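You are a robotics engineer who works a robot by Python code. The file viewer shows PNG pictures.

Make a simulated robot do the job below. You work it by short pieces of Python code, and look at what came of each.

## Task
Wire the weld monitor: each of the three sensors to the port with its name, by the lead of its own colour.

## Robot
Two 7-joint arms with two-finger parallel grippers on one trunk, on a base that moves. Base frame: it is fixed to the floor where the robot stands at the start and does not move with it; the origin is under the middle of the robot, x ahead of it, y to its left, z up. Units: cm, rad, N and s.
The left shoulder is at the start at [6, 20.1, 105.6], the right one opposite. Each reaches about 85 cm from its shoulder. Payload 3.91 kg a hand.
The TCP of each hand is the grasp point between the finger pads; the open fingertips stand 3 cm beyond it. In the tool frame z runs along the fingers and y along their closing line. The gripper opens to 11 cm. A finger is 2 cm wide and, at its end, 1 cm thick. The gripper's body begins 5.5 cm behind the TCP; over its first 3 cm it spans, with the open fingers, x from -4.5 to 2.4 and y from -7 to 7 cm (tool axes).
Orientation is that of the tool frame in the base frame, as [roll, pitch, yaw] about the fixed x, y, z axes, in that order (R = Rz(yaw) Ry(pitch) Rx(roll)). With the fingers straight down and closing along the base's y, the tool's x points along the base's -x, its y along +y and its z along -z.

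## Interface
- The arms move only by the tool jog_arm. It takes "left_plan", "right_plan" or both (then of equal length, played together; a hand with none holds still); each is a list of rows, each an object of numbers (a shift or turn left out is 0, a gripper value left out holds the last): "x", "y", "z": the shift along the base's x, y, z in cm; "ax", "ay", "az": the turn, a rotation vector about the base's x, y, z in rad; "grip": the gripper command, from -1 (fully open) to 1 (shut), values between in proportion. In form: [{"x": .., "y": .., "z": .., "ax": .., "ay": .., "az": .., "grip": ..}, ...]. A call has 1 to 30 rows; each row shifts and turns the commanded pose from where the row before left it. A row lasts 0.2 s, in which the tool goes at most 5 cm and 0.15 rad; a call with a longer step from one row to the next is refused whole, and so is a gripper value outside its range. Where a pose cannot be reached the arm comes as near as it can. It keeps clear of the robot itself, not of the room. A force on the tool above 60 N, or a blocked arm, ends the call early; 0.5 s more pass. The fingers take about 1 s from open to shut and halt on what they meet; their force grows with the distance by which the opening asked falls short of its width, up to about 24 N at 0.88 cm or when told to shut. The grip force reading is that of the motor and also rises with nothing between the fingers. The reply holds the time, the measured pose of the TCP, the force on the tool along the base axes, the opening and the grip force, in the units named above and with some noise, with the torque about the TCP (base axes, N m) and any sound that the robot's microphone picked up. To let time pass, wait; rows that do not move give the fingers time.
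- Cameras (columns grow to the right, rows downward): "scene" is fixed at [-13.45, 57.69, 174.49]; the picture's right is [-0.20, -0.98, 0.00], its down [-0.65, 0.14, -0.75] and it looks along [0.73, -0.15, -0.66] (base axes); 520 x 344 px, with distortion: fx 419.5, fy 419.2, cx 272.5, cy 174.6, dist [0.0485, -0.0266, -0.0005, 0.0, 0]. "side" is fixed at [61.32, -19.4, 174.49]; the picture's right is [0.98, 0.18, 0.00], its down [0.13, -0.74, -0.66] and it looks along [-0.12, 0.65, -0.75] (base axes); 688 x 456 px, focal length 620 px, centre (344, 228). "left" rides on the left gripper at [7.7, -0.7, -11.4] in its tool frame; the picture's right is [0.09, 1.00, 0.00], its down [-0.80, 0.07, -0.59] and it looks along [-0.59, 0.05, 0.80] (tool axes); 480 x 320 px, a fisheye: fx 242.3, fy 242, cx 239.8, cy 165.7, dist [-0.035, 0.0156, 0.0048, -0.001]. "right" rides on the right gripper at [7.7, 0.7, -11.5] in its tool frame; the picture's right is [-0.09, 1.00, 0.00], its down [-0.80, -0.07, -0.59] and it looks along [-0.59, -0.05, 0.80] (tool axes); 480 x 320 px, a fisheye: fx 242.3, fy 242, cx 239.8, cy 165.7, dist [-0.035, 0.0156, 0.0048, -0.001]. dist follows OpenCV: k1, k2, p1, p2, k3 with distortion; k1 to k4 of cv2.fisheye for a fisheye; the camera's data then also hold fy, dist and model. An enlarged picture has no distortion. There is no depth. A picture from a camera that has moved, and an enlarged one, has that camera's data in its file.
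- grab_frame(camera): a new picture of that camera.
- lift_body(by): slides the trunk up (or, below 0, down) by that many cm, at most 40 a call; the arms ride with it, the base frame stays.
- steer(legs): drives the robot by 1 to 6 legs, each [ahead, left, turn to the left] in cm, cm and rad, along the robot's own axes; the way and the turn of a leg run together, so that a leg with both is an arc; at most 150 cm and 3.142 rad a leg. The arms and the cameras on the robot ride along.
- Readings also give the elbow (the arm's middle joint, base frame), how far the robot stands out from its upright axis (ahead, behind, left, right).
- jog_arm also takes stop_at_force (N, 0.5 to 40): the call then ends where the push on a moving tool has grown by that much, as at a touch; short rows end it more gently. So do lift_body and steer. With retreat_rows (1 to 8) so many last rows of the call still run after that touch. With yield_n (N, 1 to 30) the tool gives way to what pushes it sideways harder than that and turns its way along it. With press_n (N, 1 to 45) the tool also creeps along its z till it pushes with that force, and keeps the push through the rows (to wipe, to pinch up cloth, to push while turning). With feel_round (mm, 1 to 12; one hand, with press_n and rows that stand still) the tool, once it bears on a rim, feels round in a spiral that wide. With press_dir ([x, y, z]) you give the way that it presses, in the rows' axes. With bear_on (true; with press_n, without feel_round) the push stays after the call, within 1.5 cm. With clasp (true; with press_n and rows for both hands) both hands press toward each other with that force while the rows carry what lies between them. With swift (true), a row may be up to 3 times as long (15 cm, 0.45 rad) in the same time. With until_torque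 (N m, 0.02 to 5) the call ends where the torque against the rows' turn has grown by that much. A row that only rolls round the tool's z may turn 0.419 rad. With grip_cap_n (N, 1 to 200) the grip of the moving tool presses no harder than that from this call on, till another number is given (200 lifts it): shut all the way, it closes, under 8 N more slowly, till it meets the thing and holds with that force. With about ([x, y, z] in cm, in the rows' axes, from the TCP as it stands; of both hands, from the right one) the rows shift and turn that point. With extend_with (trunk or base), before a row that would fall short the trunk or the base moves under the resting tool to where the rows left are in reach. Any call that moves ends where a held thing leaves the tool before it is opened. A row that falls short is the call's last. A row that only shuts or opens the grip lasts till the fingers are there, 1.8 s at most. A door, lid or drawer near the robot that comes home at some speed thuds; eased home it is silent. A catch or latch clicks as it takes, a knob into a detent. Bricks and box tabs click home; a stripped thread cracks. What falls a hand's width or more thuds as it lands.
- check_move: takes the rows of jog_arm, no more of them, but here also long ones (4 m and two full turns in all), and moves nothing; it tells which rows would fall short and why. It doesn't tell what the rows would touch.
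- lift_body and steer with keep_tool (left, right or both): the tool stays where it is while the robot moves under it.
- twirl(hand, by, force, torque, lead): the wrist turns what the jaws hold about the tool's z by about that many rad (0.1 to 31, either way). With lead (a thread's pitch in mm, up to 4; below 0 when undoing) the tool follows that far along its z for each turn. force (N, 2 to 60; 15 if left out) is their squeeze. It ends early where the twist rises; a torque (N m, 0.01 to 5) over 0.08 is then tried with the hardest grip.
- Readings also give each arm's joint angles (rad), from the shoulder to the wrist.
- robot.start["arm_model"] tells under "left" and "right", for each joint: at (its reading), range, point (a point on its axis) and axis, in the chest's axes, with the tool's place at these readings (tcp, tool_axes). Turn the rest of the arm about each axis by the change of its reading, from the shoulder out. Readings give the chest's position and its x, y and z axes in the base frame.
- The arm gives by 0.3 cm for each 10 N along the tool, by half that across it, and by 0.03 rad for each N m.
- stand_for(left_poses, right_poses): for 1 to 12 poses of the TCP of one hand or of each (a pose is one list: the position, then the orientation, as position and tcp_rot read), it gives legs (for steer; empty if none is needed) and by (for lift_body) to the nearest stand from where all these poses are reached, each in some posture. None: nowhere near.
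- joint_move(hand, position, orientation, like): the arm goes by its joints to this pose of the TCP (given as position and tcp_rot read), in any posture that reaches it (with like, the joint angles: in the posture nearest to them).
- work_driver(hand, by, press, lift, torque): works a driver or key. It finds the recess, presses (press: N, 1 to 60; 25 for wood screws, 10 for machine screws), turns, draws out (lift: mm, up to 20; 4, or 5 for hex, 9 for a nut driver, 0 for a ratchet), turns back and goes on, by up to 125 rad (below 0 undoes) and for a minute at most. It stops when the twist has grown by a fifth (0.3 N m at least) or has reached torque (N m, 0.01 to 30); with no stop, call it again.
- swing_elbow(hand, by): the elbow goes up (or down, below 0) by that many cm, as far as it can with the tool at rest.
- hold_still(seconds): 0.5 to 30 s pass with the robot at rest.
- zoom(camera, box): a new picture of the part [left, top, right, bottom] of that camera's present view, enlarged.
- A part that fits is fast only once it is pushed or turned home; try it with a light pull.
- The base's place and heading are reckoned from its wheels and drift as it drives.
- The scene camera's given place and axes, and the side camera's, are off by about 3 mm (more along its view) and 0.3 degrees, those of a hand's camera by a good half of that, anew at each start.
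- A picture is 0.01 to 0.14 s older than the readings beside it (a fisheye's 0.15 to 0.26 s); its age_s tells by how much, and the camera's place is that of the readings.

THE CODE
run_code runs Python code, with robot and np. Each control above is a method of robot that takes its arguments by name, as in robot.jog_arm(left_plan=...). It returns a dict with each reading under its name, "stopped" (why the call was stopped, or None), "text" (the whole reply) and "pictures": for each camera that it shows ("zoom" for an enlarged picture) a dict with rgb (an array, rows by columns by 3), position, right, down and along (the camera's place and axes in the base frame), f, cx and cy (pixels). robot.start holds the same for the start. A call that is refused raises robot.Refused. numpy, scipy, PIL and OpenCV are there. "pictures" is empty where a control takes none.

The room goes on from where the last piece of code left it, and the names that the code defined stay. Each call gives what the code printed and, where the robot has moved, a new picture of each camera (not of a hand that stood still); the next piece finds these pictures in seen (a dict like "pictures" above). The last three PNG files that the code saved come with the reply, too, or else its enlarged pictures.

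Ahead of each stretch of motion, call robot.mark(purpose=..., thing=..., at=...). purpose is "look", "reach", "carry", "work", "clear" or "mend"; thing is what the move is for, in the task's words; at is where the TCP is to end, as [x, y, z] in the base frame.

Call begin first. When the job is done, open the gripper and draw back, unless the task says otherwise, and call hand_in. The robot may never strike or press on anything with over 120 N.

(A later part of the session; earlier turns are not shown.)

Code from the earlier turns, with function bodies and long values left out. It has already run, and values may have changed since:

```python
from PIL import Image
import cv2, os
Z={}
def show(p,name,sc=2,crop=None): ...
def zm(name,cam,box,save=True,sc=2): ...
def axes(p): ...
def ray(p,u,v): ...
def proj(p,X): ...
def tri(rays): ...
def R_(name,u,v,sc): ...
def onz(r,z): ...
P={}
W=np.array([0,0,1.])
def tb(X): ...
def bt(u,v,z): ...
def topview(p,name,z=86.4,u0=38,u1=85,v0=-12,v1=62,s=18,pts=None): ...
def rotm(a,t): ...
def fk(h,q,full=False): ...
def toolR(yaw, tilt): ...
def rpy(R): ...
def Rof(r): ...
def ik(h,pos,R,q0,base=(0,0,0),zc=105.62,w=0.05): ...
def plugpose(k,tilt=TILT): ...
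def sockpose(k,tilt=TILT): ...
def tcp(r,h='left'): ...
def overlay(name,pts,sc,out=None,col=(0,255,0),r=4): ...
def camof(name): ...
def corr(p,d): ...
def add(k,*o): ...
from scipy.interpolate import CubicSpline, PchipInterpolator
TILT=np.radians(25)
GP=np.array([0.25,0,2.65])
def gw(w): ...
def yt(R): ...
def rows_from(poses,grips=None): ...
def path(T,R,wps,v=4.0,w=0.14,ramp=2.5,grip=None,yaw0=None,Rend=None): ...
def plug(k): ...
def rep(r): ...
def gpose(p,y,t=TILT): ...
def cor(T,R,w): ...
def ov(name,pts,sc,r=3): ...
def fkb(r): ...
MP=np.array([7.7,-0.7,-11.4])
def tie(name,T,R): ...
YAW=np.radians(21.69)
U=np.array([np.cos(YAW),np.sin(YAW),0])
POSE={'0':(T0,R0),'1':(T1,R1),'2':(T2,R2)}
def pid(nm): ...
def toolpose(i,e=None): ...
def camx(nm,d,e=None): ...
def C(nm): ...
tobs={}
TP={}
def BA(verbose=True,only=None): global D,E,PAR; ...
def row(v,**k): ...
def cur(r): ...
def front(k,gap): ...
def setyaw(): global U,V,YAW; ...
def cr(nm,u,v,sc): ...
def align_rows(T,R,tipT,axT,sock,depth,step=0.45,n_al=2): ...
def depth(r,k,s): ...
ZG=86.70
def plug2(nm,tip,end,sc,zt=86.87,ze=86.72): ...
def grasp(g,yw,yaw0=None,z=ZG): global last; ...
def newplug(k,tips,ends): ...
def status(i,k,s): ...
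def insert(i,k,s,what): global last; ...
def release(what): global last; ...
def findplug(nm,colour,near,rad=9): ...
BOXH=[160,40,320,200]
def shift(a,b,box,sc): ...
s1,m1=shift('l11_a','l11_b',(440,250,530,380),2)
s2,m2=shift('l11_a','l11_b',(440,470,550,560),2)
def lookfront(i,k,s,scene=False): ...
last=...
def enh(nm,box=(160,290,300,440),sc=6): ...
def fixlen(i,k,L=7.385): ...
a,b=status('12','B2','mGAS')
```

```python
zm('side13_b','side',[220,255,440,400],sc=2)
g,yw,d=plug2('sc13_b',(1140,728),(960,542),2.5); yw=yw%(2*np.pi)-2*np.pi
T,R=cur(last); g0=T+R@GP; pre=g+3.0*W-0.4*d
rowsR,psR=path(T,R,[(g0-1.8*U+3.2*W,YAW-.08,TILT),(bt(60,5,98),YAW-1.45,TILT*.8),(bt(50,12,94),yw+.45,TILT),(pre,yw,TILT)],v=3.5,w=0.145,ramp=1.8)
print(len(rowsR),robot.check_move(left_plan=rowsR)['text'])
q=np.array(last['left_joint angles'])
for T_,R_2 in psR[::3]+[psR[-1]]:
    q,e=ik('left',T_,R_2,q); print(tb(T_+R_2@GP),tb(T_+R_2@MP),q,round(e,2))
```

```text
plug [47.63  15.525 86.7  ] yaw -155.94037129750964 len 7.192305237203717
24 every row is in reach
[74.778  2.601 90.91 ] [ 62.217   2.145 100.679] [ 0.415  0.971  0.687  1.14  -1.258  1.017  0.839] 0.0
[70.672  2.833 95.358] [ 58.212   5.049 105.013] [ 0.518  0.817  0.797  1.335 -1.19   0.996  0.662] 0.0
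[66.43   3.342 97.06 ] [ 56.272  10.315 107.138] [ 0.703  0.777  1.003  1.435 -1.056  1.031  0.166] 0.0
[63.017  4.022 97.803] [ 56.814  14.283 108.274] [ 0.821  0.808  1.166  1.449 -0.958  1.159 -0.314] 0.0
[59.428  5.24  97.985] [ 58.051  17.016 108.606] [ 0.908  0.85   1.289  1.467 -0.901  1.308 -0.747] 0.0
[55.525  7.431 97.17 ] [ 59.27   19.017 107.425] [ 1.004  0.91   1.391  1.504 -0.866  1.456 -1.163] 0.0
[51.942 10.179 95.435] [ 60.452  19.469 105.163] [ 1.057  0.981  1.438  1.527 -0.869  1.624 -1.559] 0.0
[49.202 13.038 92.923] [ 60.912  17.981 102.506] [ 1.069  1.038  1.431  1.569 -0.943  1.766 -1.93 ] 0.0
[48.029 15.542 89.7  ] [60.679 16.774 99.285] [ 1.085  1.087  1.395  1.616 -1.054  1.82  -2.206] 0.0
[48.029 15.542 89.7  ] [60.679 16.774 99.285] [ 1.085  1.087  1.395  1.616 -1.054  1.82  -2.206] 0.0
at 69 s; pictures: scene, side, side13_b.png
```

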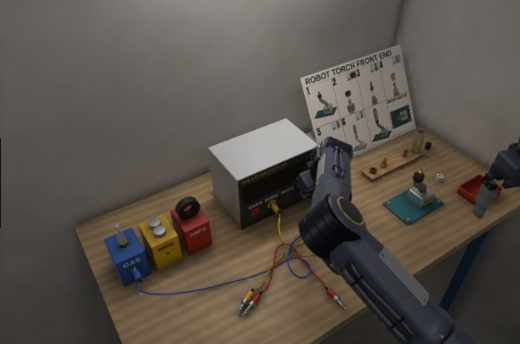

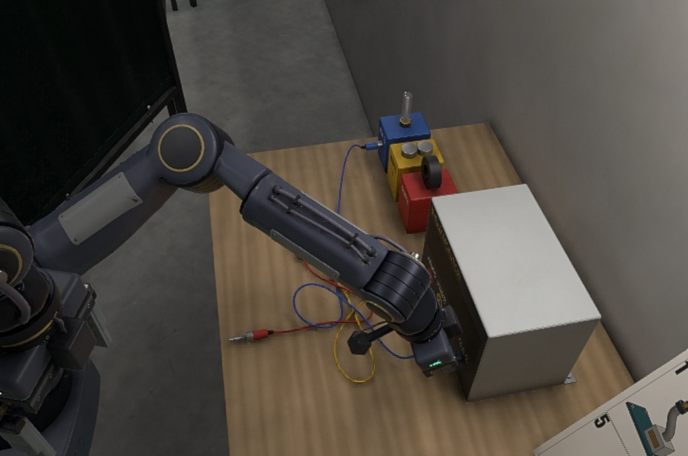

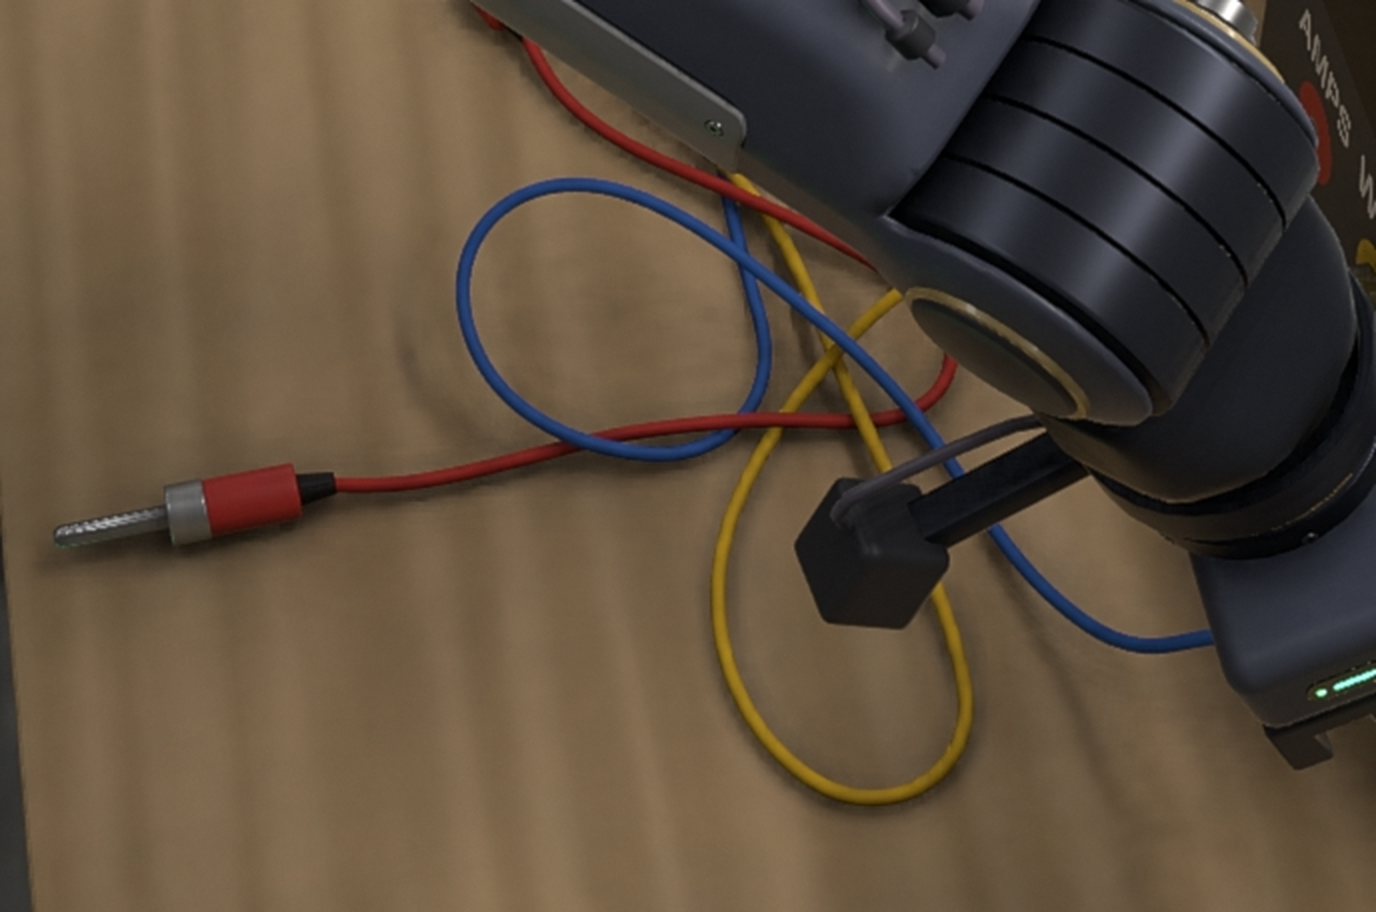

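```python
def curve3(nA,ptsA,scA,nB,ptsB,scB):
    B=np.array(ptsB,float); t=np.r_[0,np.cumsum(np.linalg.norm(np.diff(B,axis=0),axis=1))]; Bs=CubicSpline(t,B)(np.linspace(0,t[-1],200))
    cB=C(nB); RB=[ray(cB,*(b/scB)) for b in Bs]
    for a in ptsA:
        ra=cr(nA,*a,scA); out=[tri([ra,rb]) for rb in RB]; e=np.array([o[1][0] for o in out])
        print(a,[np.round(tb(out[j][0]),1) for j in range(1,199) if e[j]<e[j-1] and e[j]<e[j+1] and e[j]<0.12 and 86<out[j][0][2]<100])
curve3('sc13_b',[(825,400),(755,458),(660,400),(630,310),(650,195),(690,132),(730,95)],2.5,'side13_b',[(750,410),(660,454),(560,430),(490,370),(462,290),(490,215),(575,185),(660,203),(750,262),(850,345),(930,435),(1000,540),(1090,625),(1150,645),(1210,638)],2)
release('blue lead in the GAS port')
robot.mark(purpose='reach',thing='red lead, free plug',at=[float(x) for x in gpose(g,yw)[0]])
T,R=cur(last); g0=T+R@GP
rowsR,psR=path(T,R,[(g0-1.8*U+3.2*W,YAW-.08,TILT),(bt(60,5,98),YAW-1.45,TILT*.8),(bt(50,12,94),yw+.45,TILT),(pre,yw,TILT)],v=3.5,w=0.145,ramp=1.8)
r=robot.jog_arm(left_plan=rowsR); rep(r); last=r
POSE['14']=cur(r); zm('l14_a','left',[180,50,300,170],save=False); print(ov('l14_a',[g+5.1*d,g-2.2*d],2))
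```

```text
(825, 400) [array([55.3, 16.2, 87.4]), array([53.9, 17.5, 90. ])]
(755, 458) [array([54. , 19.7, 88.9])]
(660, 400) [array([56.4, 21.3, 90.1])]
(630, 310) [array([59.2, 20.3, 90.3])]
(650, 195) [array([63.3, 16.6, 88.5])]
(690, 132) [array([64.9, 14. , 88.1])]
(730, 95) [array([62.9, 14.2, 91.9]), array([66.1, 11.5, 87. ])]
{'stopped': None, 'clock': 74.8, 'left_position': [39.55, 32.62, 92.15], 'left_tcp_rot': [3.134, 0.44, 0.418], 'left_contact_force': [0.8, -0.2, -0.2], 'left_torque': [0.0, -0.01, 0.02], 'left_grip_width': 3.37, 'left_gripper_force': 0.1, 'left_joint angles': [1.073, 0.998, 1.297, 1.63, -0.976, 1.733, -2.257], 'left_elbow': [19.23, 49.84, 114.57], 'robot x, y, heading': [-0.1, -0.01, 0.002], 'chest position': [0.19, 0.16, 105.64]}
["left joints allow a turn about the tool's z of: [0.873, -6.283]"]
[[467.448 750.759]
 [531.896 278.922]]
at 75 s; pictures: scene, left, side, l14_a.png
```

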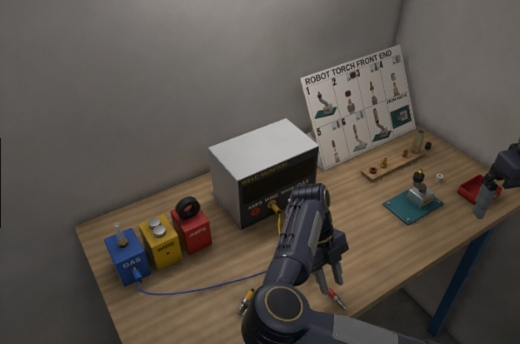

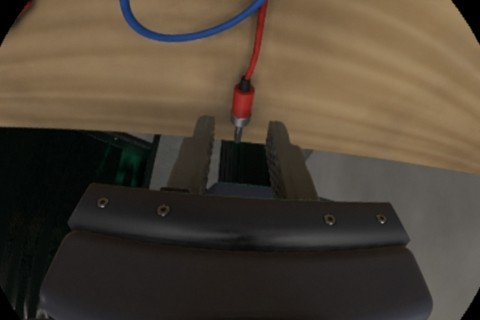

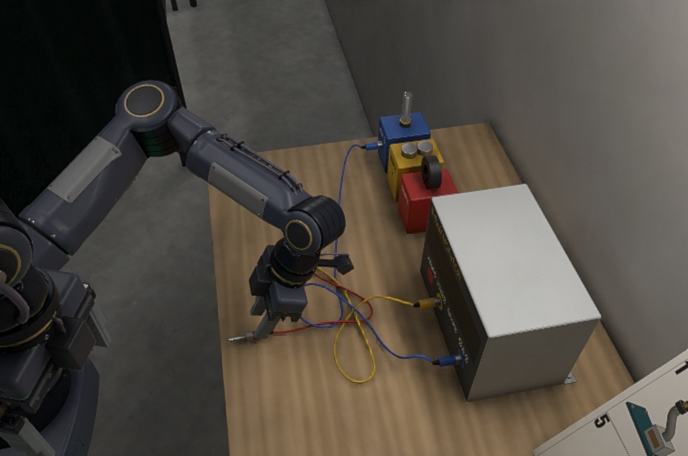

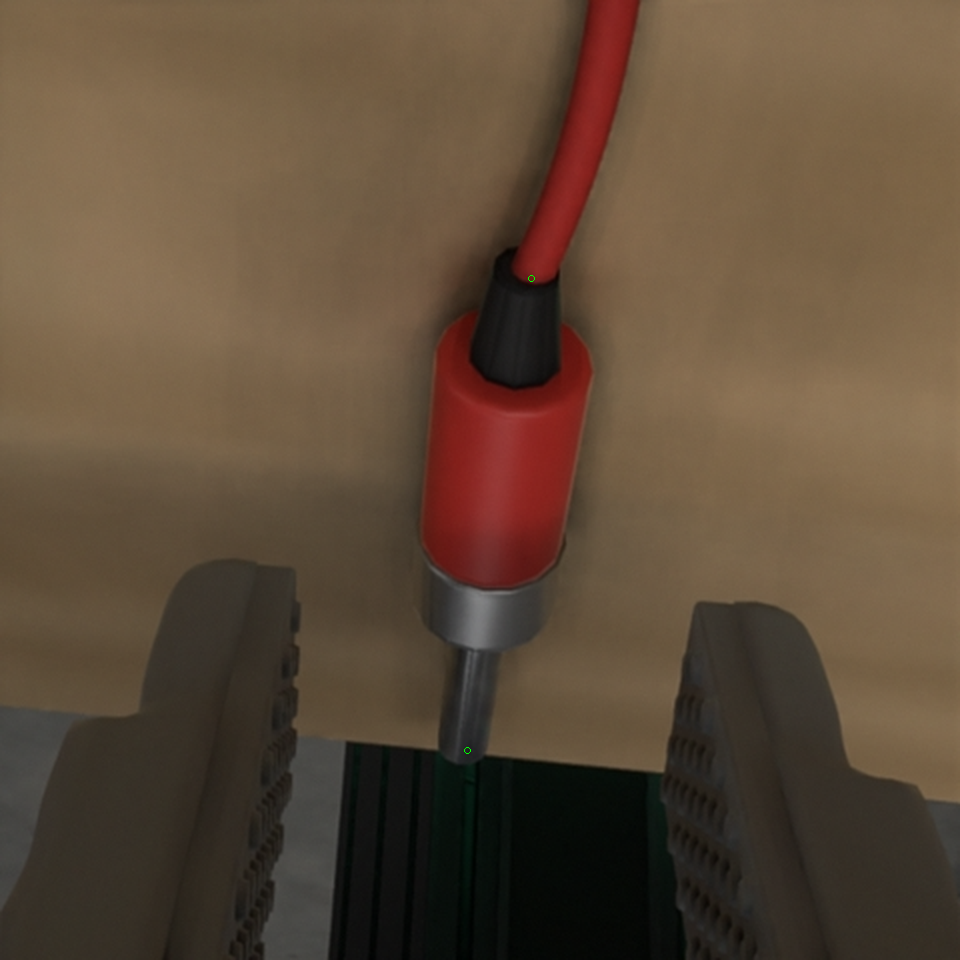

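```python
g,yw,d=plug2('l14_a',(463,754),(526,272),2)
ok=grasp(g,yw,z=ZG-0.01)
if ok:
    T,R=cur(last); g0=tb(T+R@GP); goal=front('mAMPS',1.3)+0.05*W
    rows,ps=path(T,R,[(bt(g0[0]+.6,g0[1]-.4,89.3),yw+0.1,TILT),(bt(51.5,11.5,92.8),YAW-2.35,TILT),(bt(58.5,9,95),YAW-1.5,TILT),(bt(65.5,12,95.8),YAW-.7,TILT),(bt(69.3,18,94.6),YAW-.15,TILT),(goal,YAW-0.005,TILT-0.015)],v=2.2,w=0.135)
    c=robot.check_move(left_plan=rows[:30])['text']; print(len(rows),c)
    if c.startswith('every') and len(rows)<=30:
        robot.mark(purpose='carry',thing='red lead to the AMPS port of the weld monitor',at=[float(x) for x in gpose(front('mAMPS',-2.9),YAW)[0]])
        r=robot.jog_arm(left_plan=rows); rep(r); last=r
        lookfront('15','R2','mAMPS')
```

```text
plug [47.756 15.592 86.7  ] yaw -155.95520913753316 len 7.215230986474967
down None [47.956 15.523 86.695] [47.756 15.592 86.69 ] [1.1, 0.0, 0.2]
grip 1.37 24.3 [-0.4, -0.4, 0.1]
27 every row is in reach
{'stopped': None, 'clock': 83.6, 'left_position': [57.92, 43.05, 93.5], 'left_tcp_rot': [3.133, 0.423, -2.773], 'left_contact_force': [0.0, 0.4, 0.0], 'left_torque': [0.01, -0.01, 0.03], 'left_grip_width': 1.4, 'left_gripper_force': 24.0, 'left_joint angles': [0.716, 0.672, 0.569, 1.454, -1.04, 0.764, 0.618], 'left_elbow': [22.03, 42.3, 125.85], 'robot x, y, heading': [-0.1, -0.01, 0.002], 'chest position': [0.17, 0.08, 105.6]}
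["left joints allow a turn about the tool's z of: [3.665, -3.665]"]
[[538.025 972.912]
 [552.615 915.316]
 [657.185 189.466]]
[[951.533 449.87 ]
 [860.636 454.898]
 [301.952 543.987]]
at 84 s; pictures: scene, left, side, l15_a.png, side15_a.png, top15.png
```

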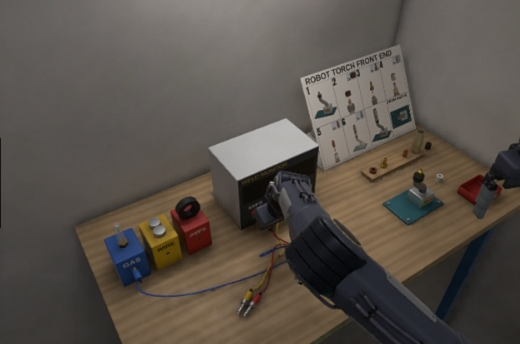

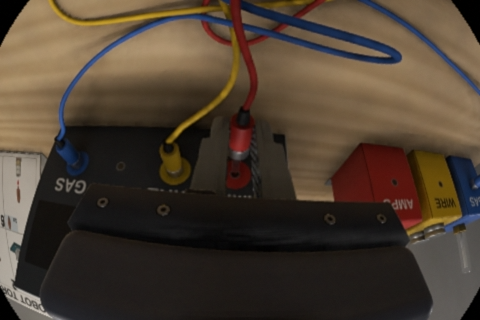

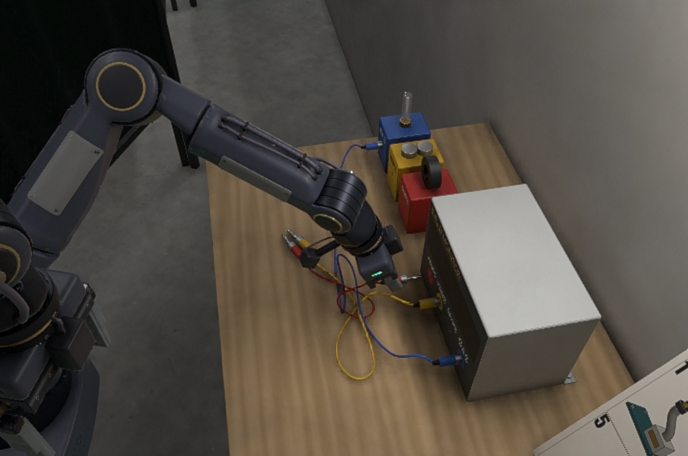

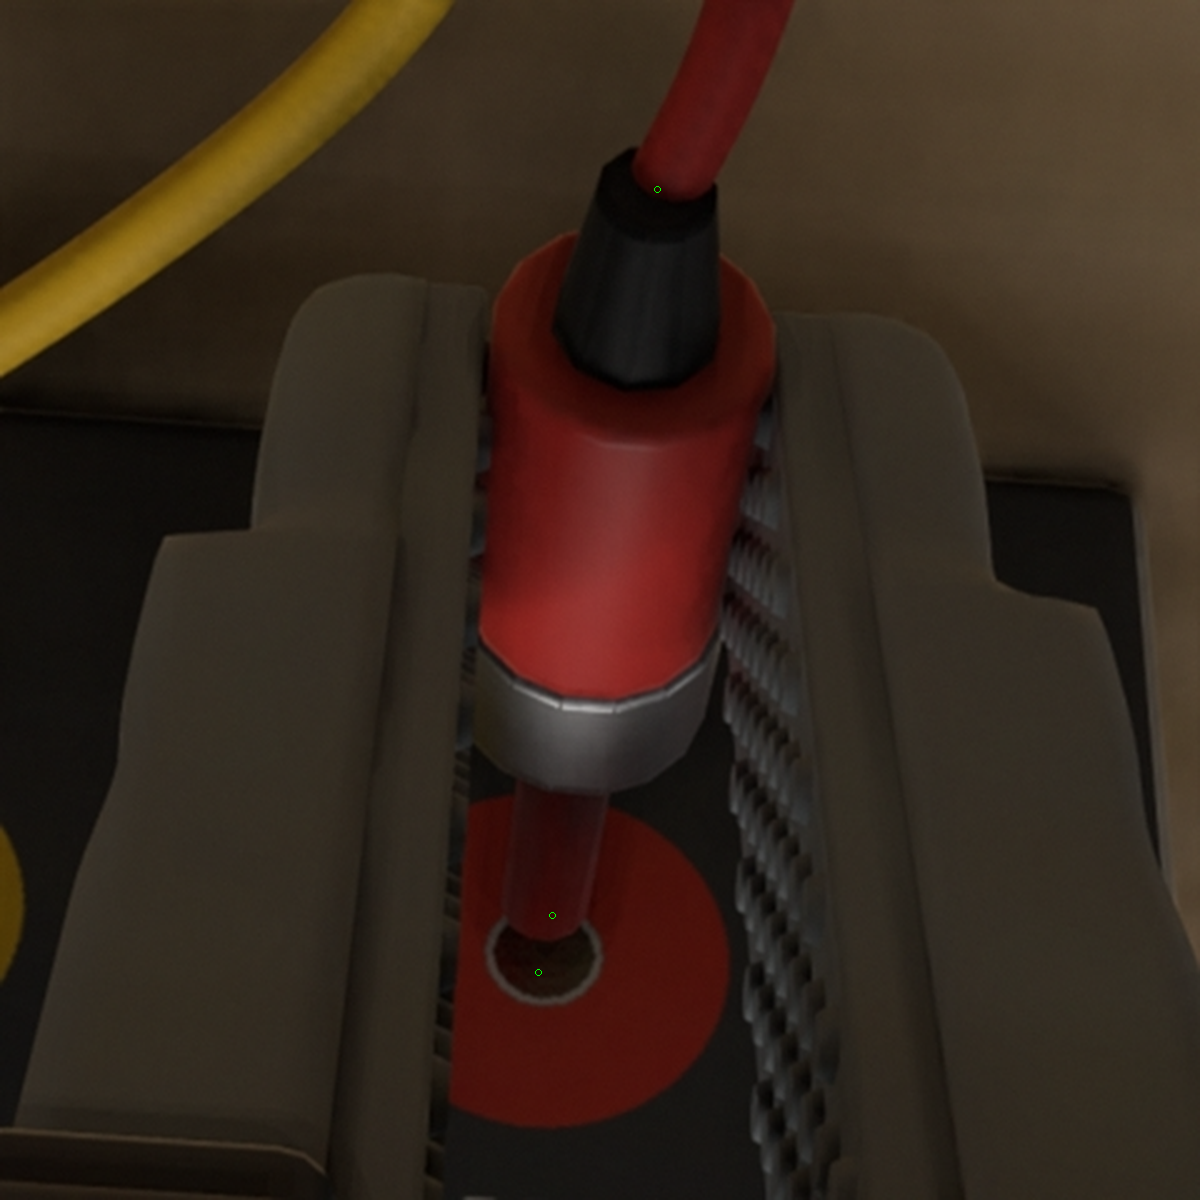

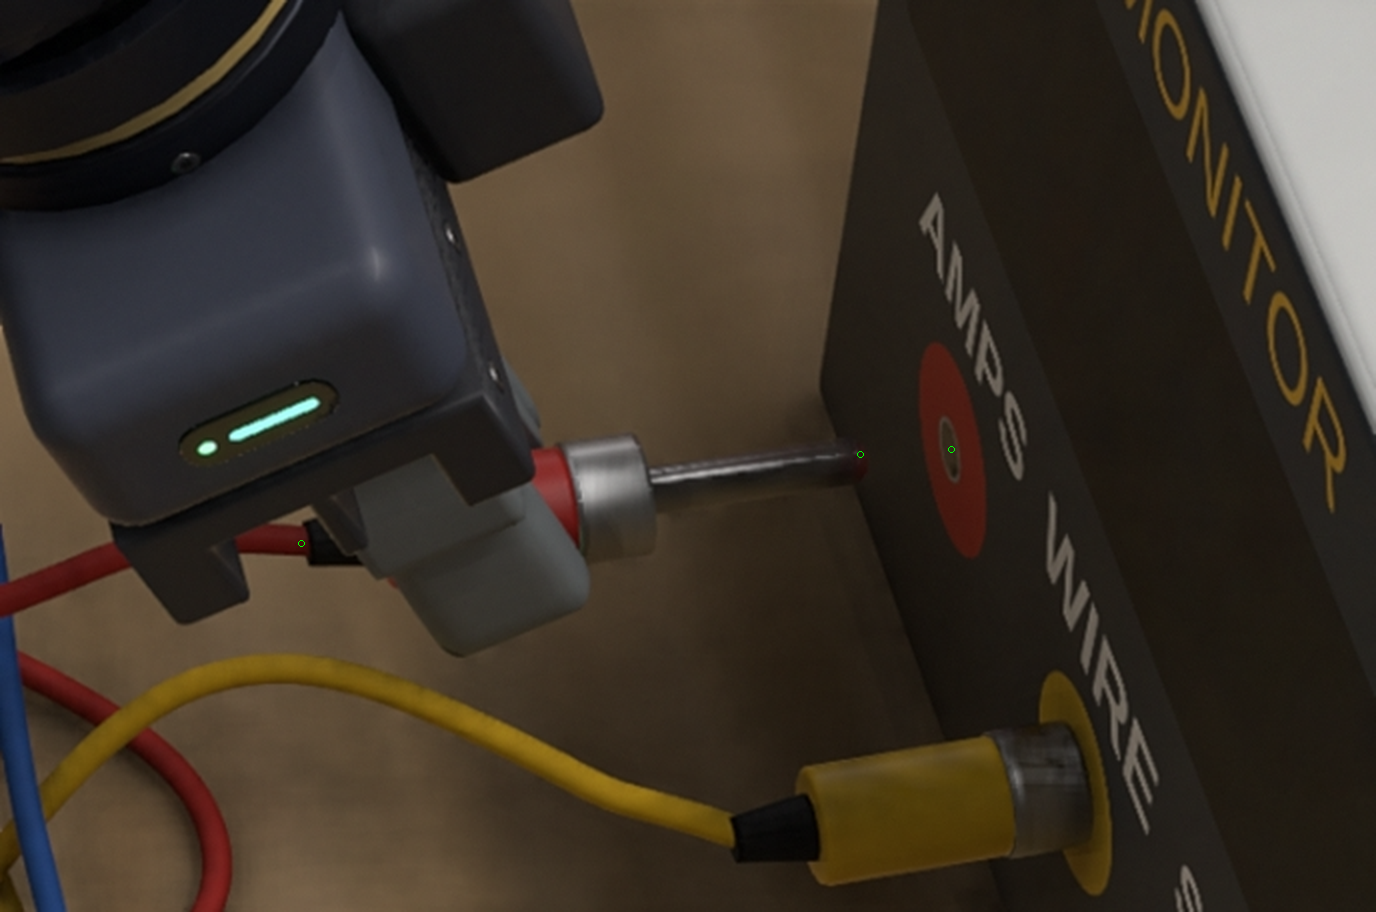

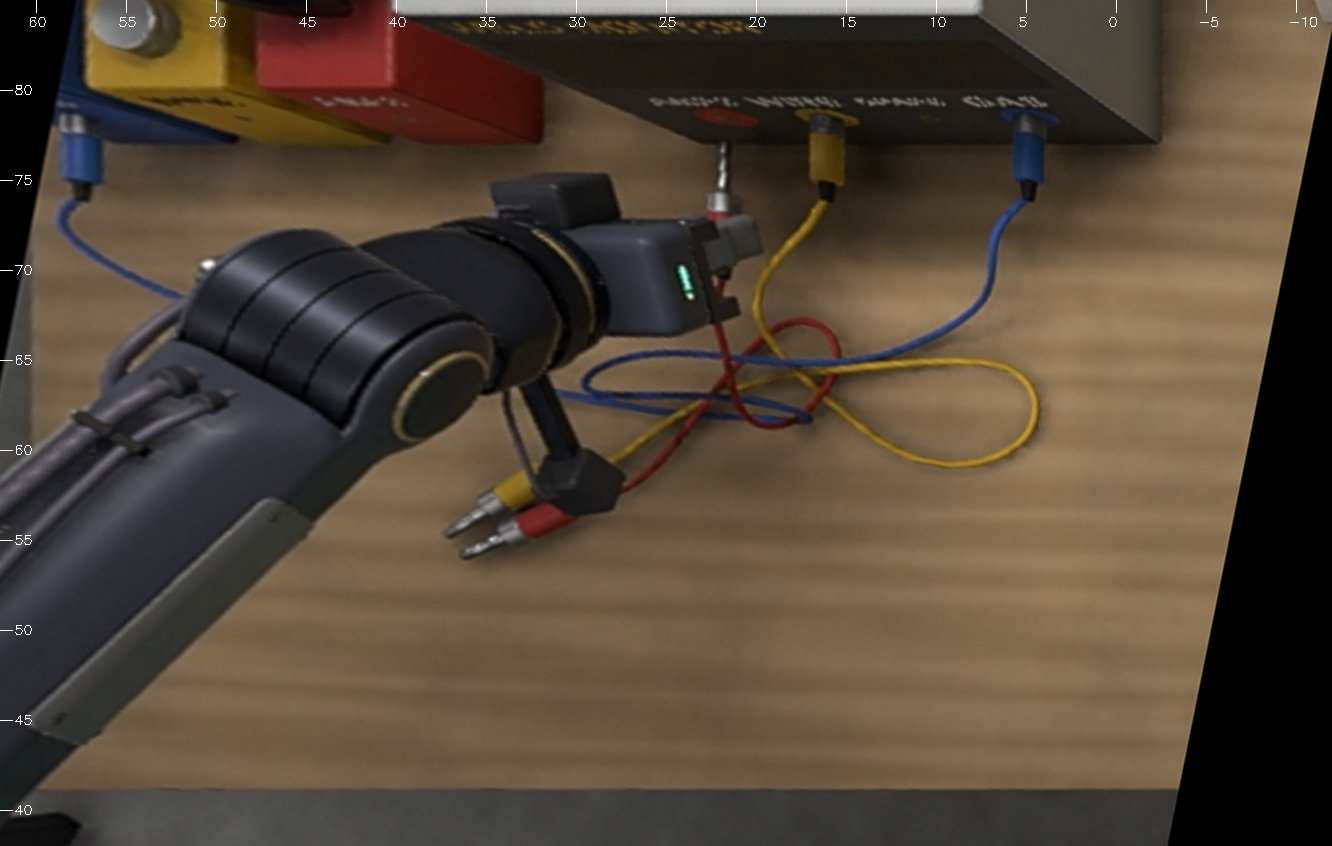

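```python
add('mAMPS',('l15_a',544.5,954,2.5),('side15_a',950,451,2))
newplug('R2',[('l15_a',544,919,2.5),('side15_a',868,458,2)],[('l15_a',656,195,2.5),('side15_a',309,543,2)])
BA(only=['mAMPS']); setyaw()
a,b=status('15','R2','mAMPS')
if abs(a-b).max()<0.08 and abs(a[1:]).max()<0.4:
    ok=insert('15','R2','mAMPS','red lead into the AMPS port'); print(ok,last['clock'])
    zm('sc16_a','scene',[225,272,295,322],sc=2.5); zm('side16_a','side',[265,215,355,275],sc=2); zm('side16_b','side',[270,220,450,390],sc=2)
```

```text
hw,zs,zt,uf,yaw [ 0.076 90.883 86.147 77.029 21.655]
scene [-0.109  0.065 -0.193] [ 0.098  0.276 -0.072]
side [ 0.202 -0.09   0.418] [-0.126  0.121 -0.093]
left [-0.097 -0.075  0.422] [ 0.03  -0.032 -0.053]
right [-0.244 -0.018  0.011] [-0.066  0.079 -0.188]
pose 11 [ 0.  0. -0.] [ 0. -0. -0.]
pose 12 [-0.021 -0.025 -0.06 ] [-0.008  0.016 -0.004]
pose 14 [ 0. -0. -0.] [ 0. -0. -0.]
pose 15 [ 0.042 -0.032  0.091] [ 0.015 -0.044  0.012]
mAMPS [64.757 45.652 90.883] [77.032 18.534 90.883]
tipR2 [-4.597 -0.065  4.699]
endR2 [ 2.134 -0.005  1.708]
tip-sock [-1.162 -0.075  0.3  ] axis [ 7.365 -0.101  0.041] 7.3655878202499645
direct [-1.149 -0.08   0.296] [0.023 0.023] [0.003 0.003]
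in stopped in row 6 (left hand): the force on the tool changed by as much as was asked; the commanded pose now lies on the row's line, as far along as the tool got [0.081 0.051 0.071] [-2.672 -0.768  0.8  ]
False 85.3
at 85 s; pictures: scene, left, side, sc16_a.png, side16_a.png, side16_b.png
```

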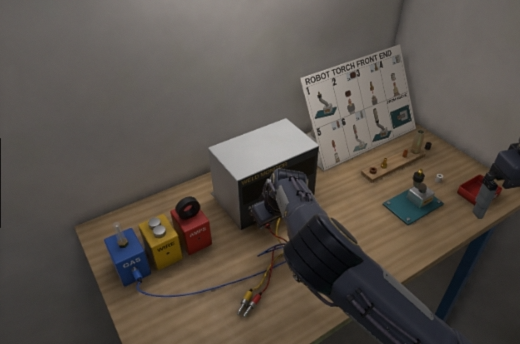

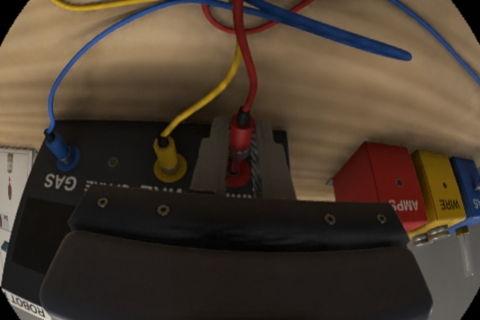

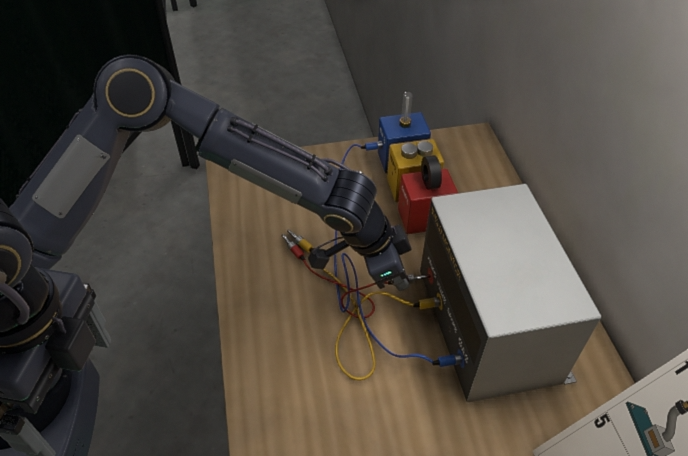

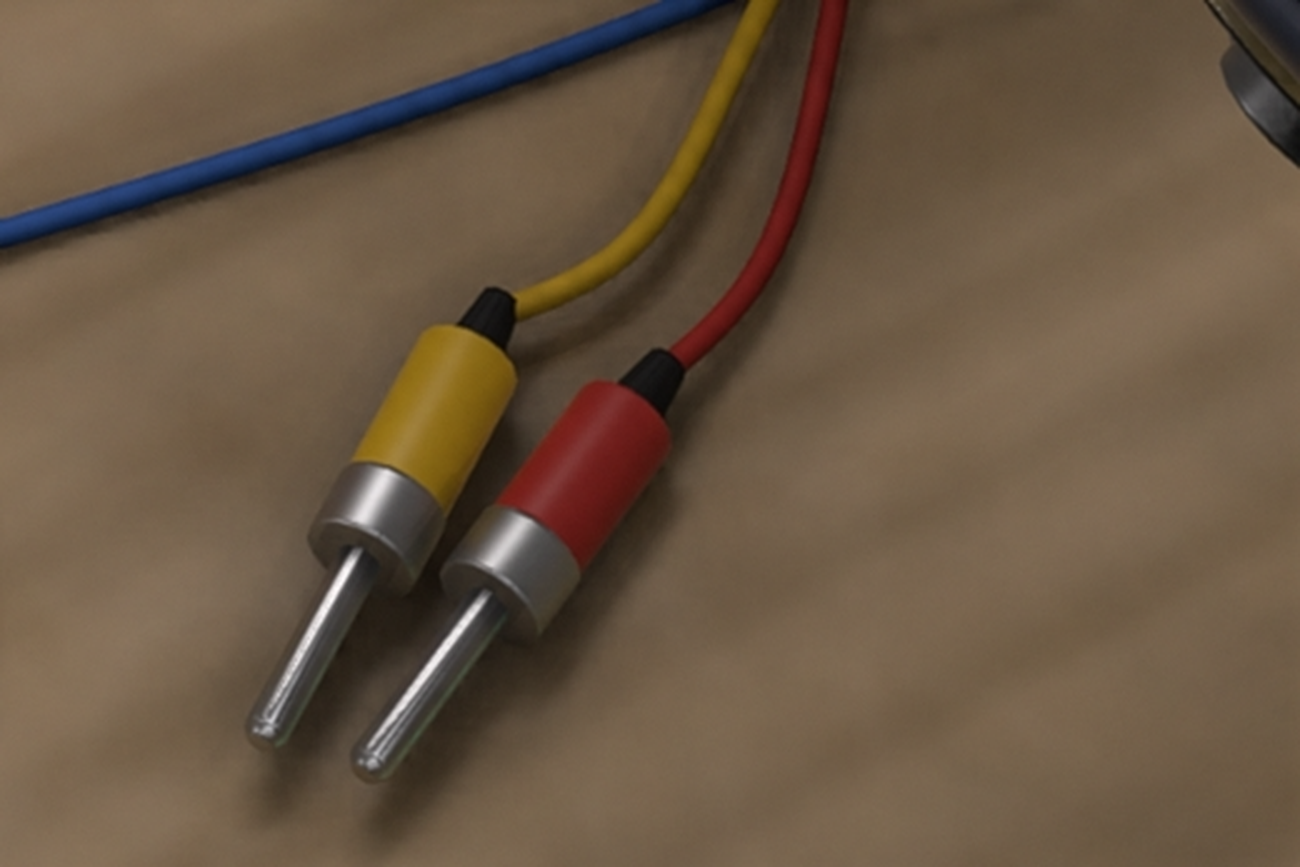

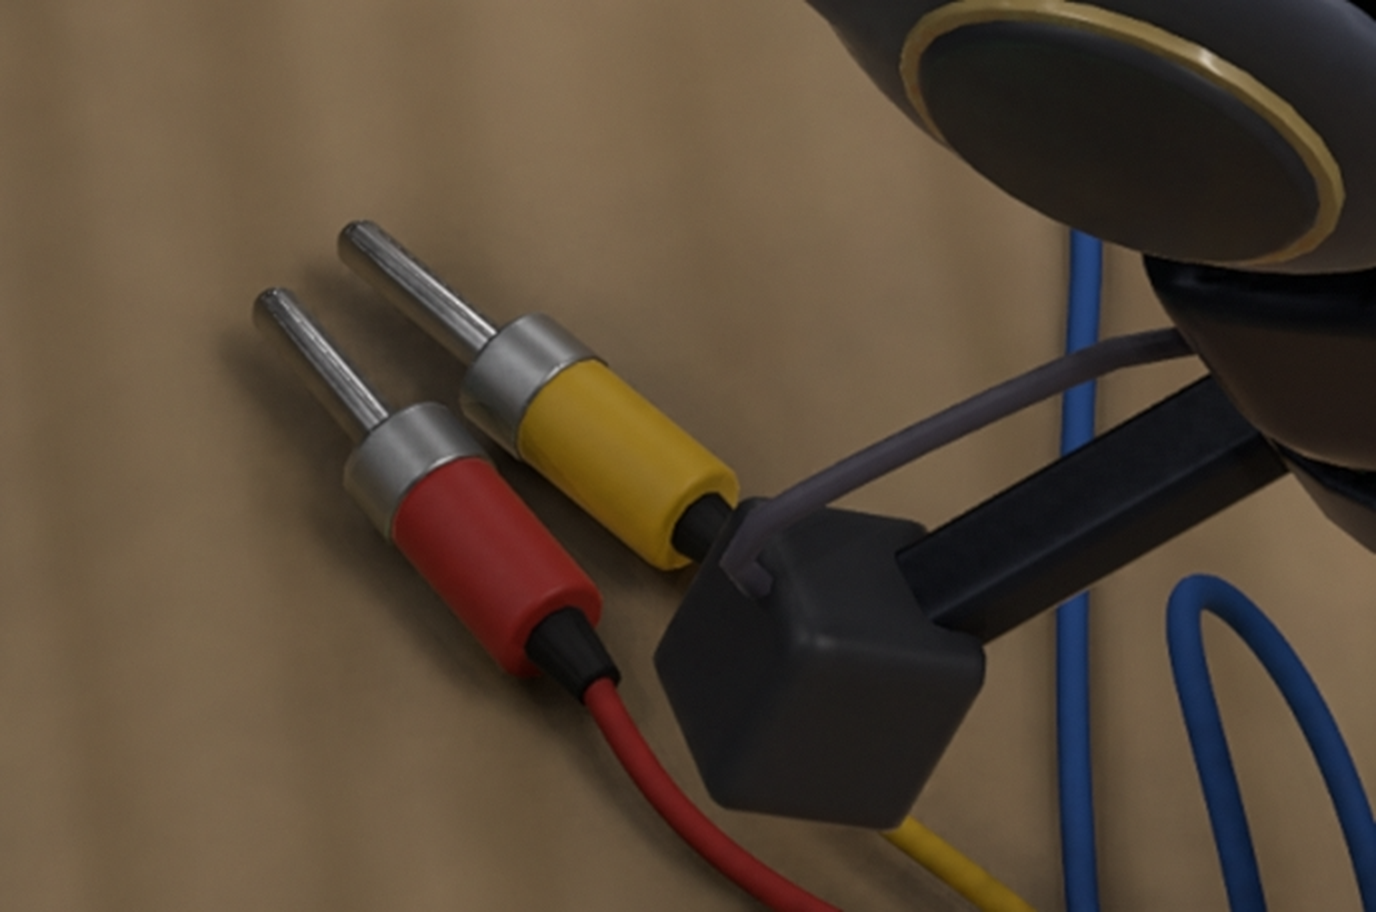

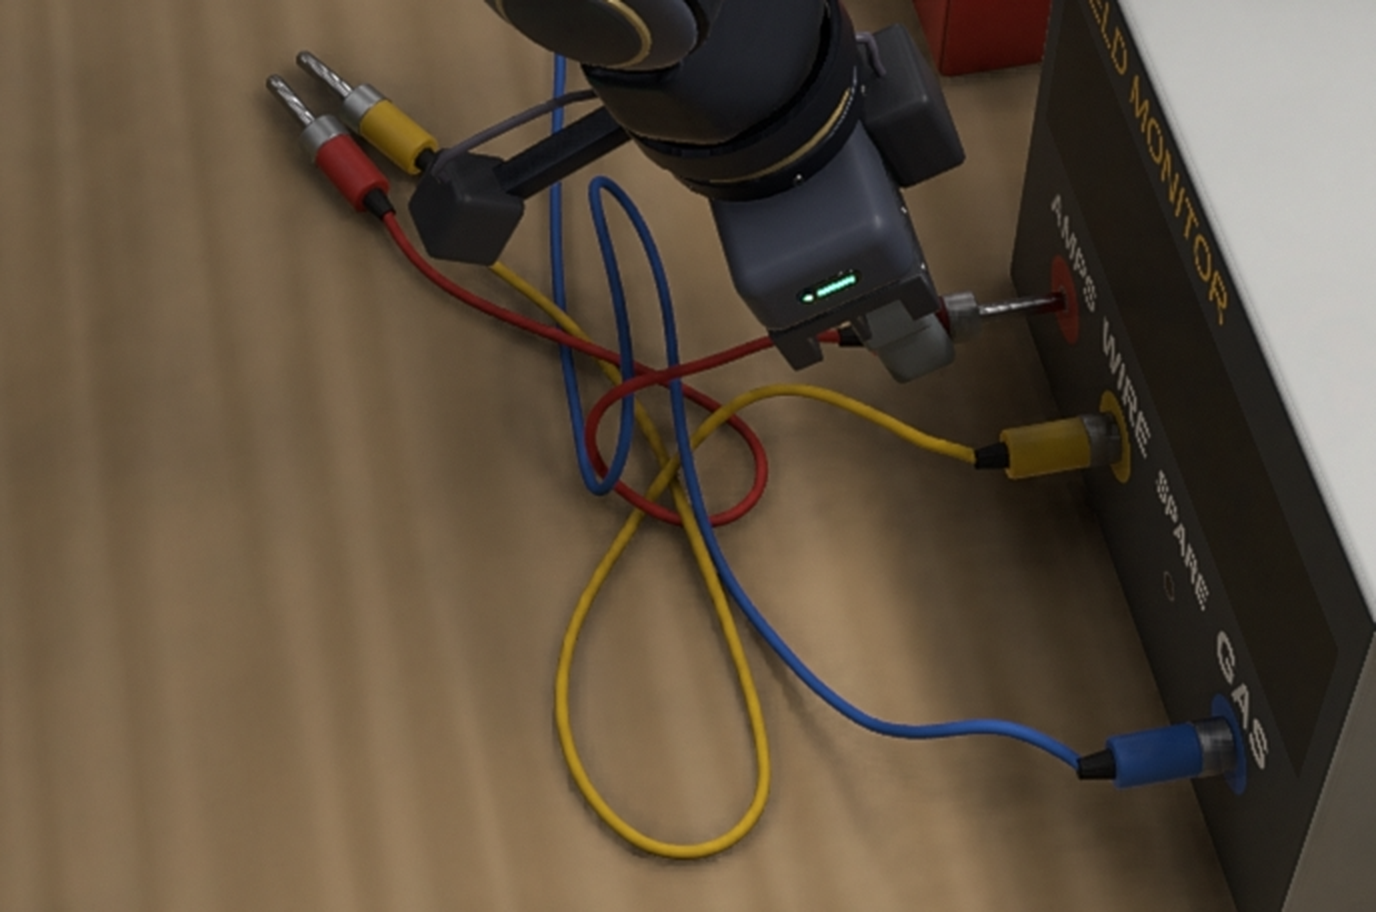

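```python
POSE['16']=cur(last); T,R=POSE['16']; rep(last)
pts=[P['mAMPS'],T+R@TP['tipR2'],T+R@TP['endR2']]
zm('l16_a','left',[195,95,285,195],save=False); print(ov('l16_a',pts,2.5))
zm('l16_b','left',[215,150,260,195],save=False); print(ov('l16_b',pts,2))
c=proj(seen['side'],P['mAMPS'])[0]
zm('side16_c','side',[c[0]-60,c[1]-25,c[0]+15,c[1]+25],save=False); print(ov('side16_c',pts,2))
```

```text
{'stopped': "stopped in row 6 (left hand): the force on the tool changed by as much as was asked; the commanded pose now lies on the row's line, as far along as the tool got", 'clock': 85.3, 'left_position': [59.03, 43.59, 93.35], 'left_tcp_rot': [3.14, 0.416, -2.756], 'left_contact_force': [-2.2, -1.7, 0.8], 'left_torque': [-0.01, -0.01, -0.03], 'left_grip_width': 1.4, 'left_gripper_force': 24.4, 'left_joint angles': [0.695, 0.709, 0.559, 1.389, -1.031, 0.789, 0.609], 'left_elbow': [22.95, 42.06, 124.66], 'robot x, y, heading': [-0.1, -0.01, 0.002], 'chest position': [0.15, 0.06, 105.6]}
["left joints allow a turn about the tool's z of: [3.665, -3.665]", "stopped in row 6 (left hand): the force on the tool changed by as much as was asked; the commanded pose now lies on the row's line, as far along as the tool got"]
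[[529.874 915.505]
 [543.007 917.596]
 [655.333 194.092]]
[[ 427.557  454.928]
 [ 444.367  457.605]
 [ 588.148 -468.501]]
[[1056.409  446.643]
 [1058.703  438.862]
 [ 283.943  564.746]]
at 85 s; pictures: l16_a.png, l16_b.png, side16_c.png
```

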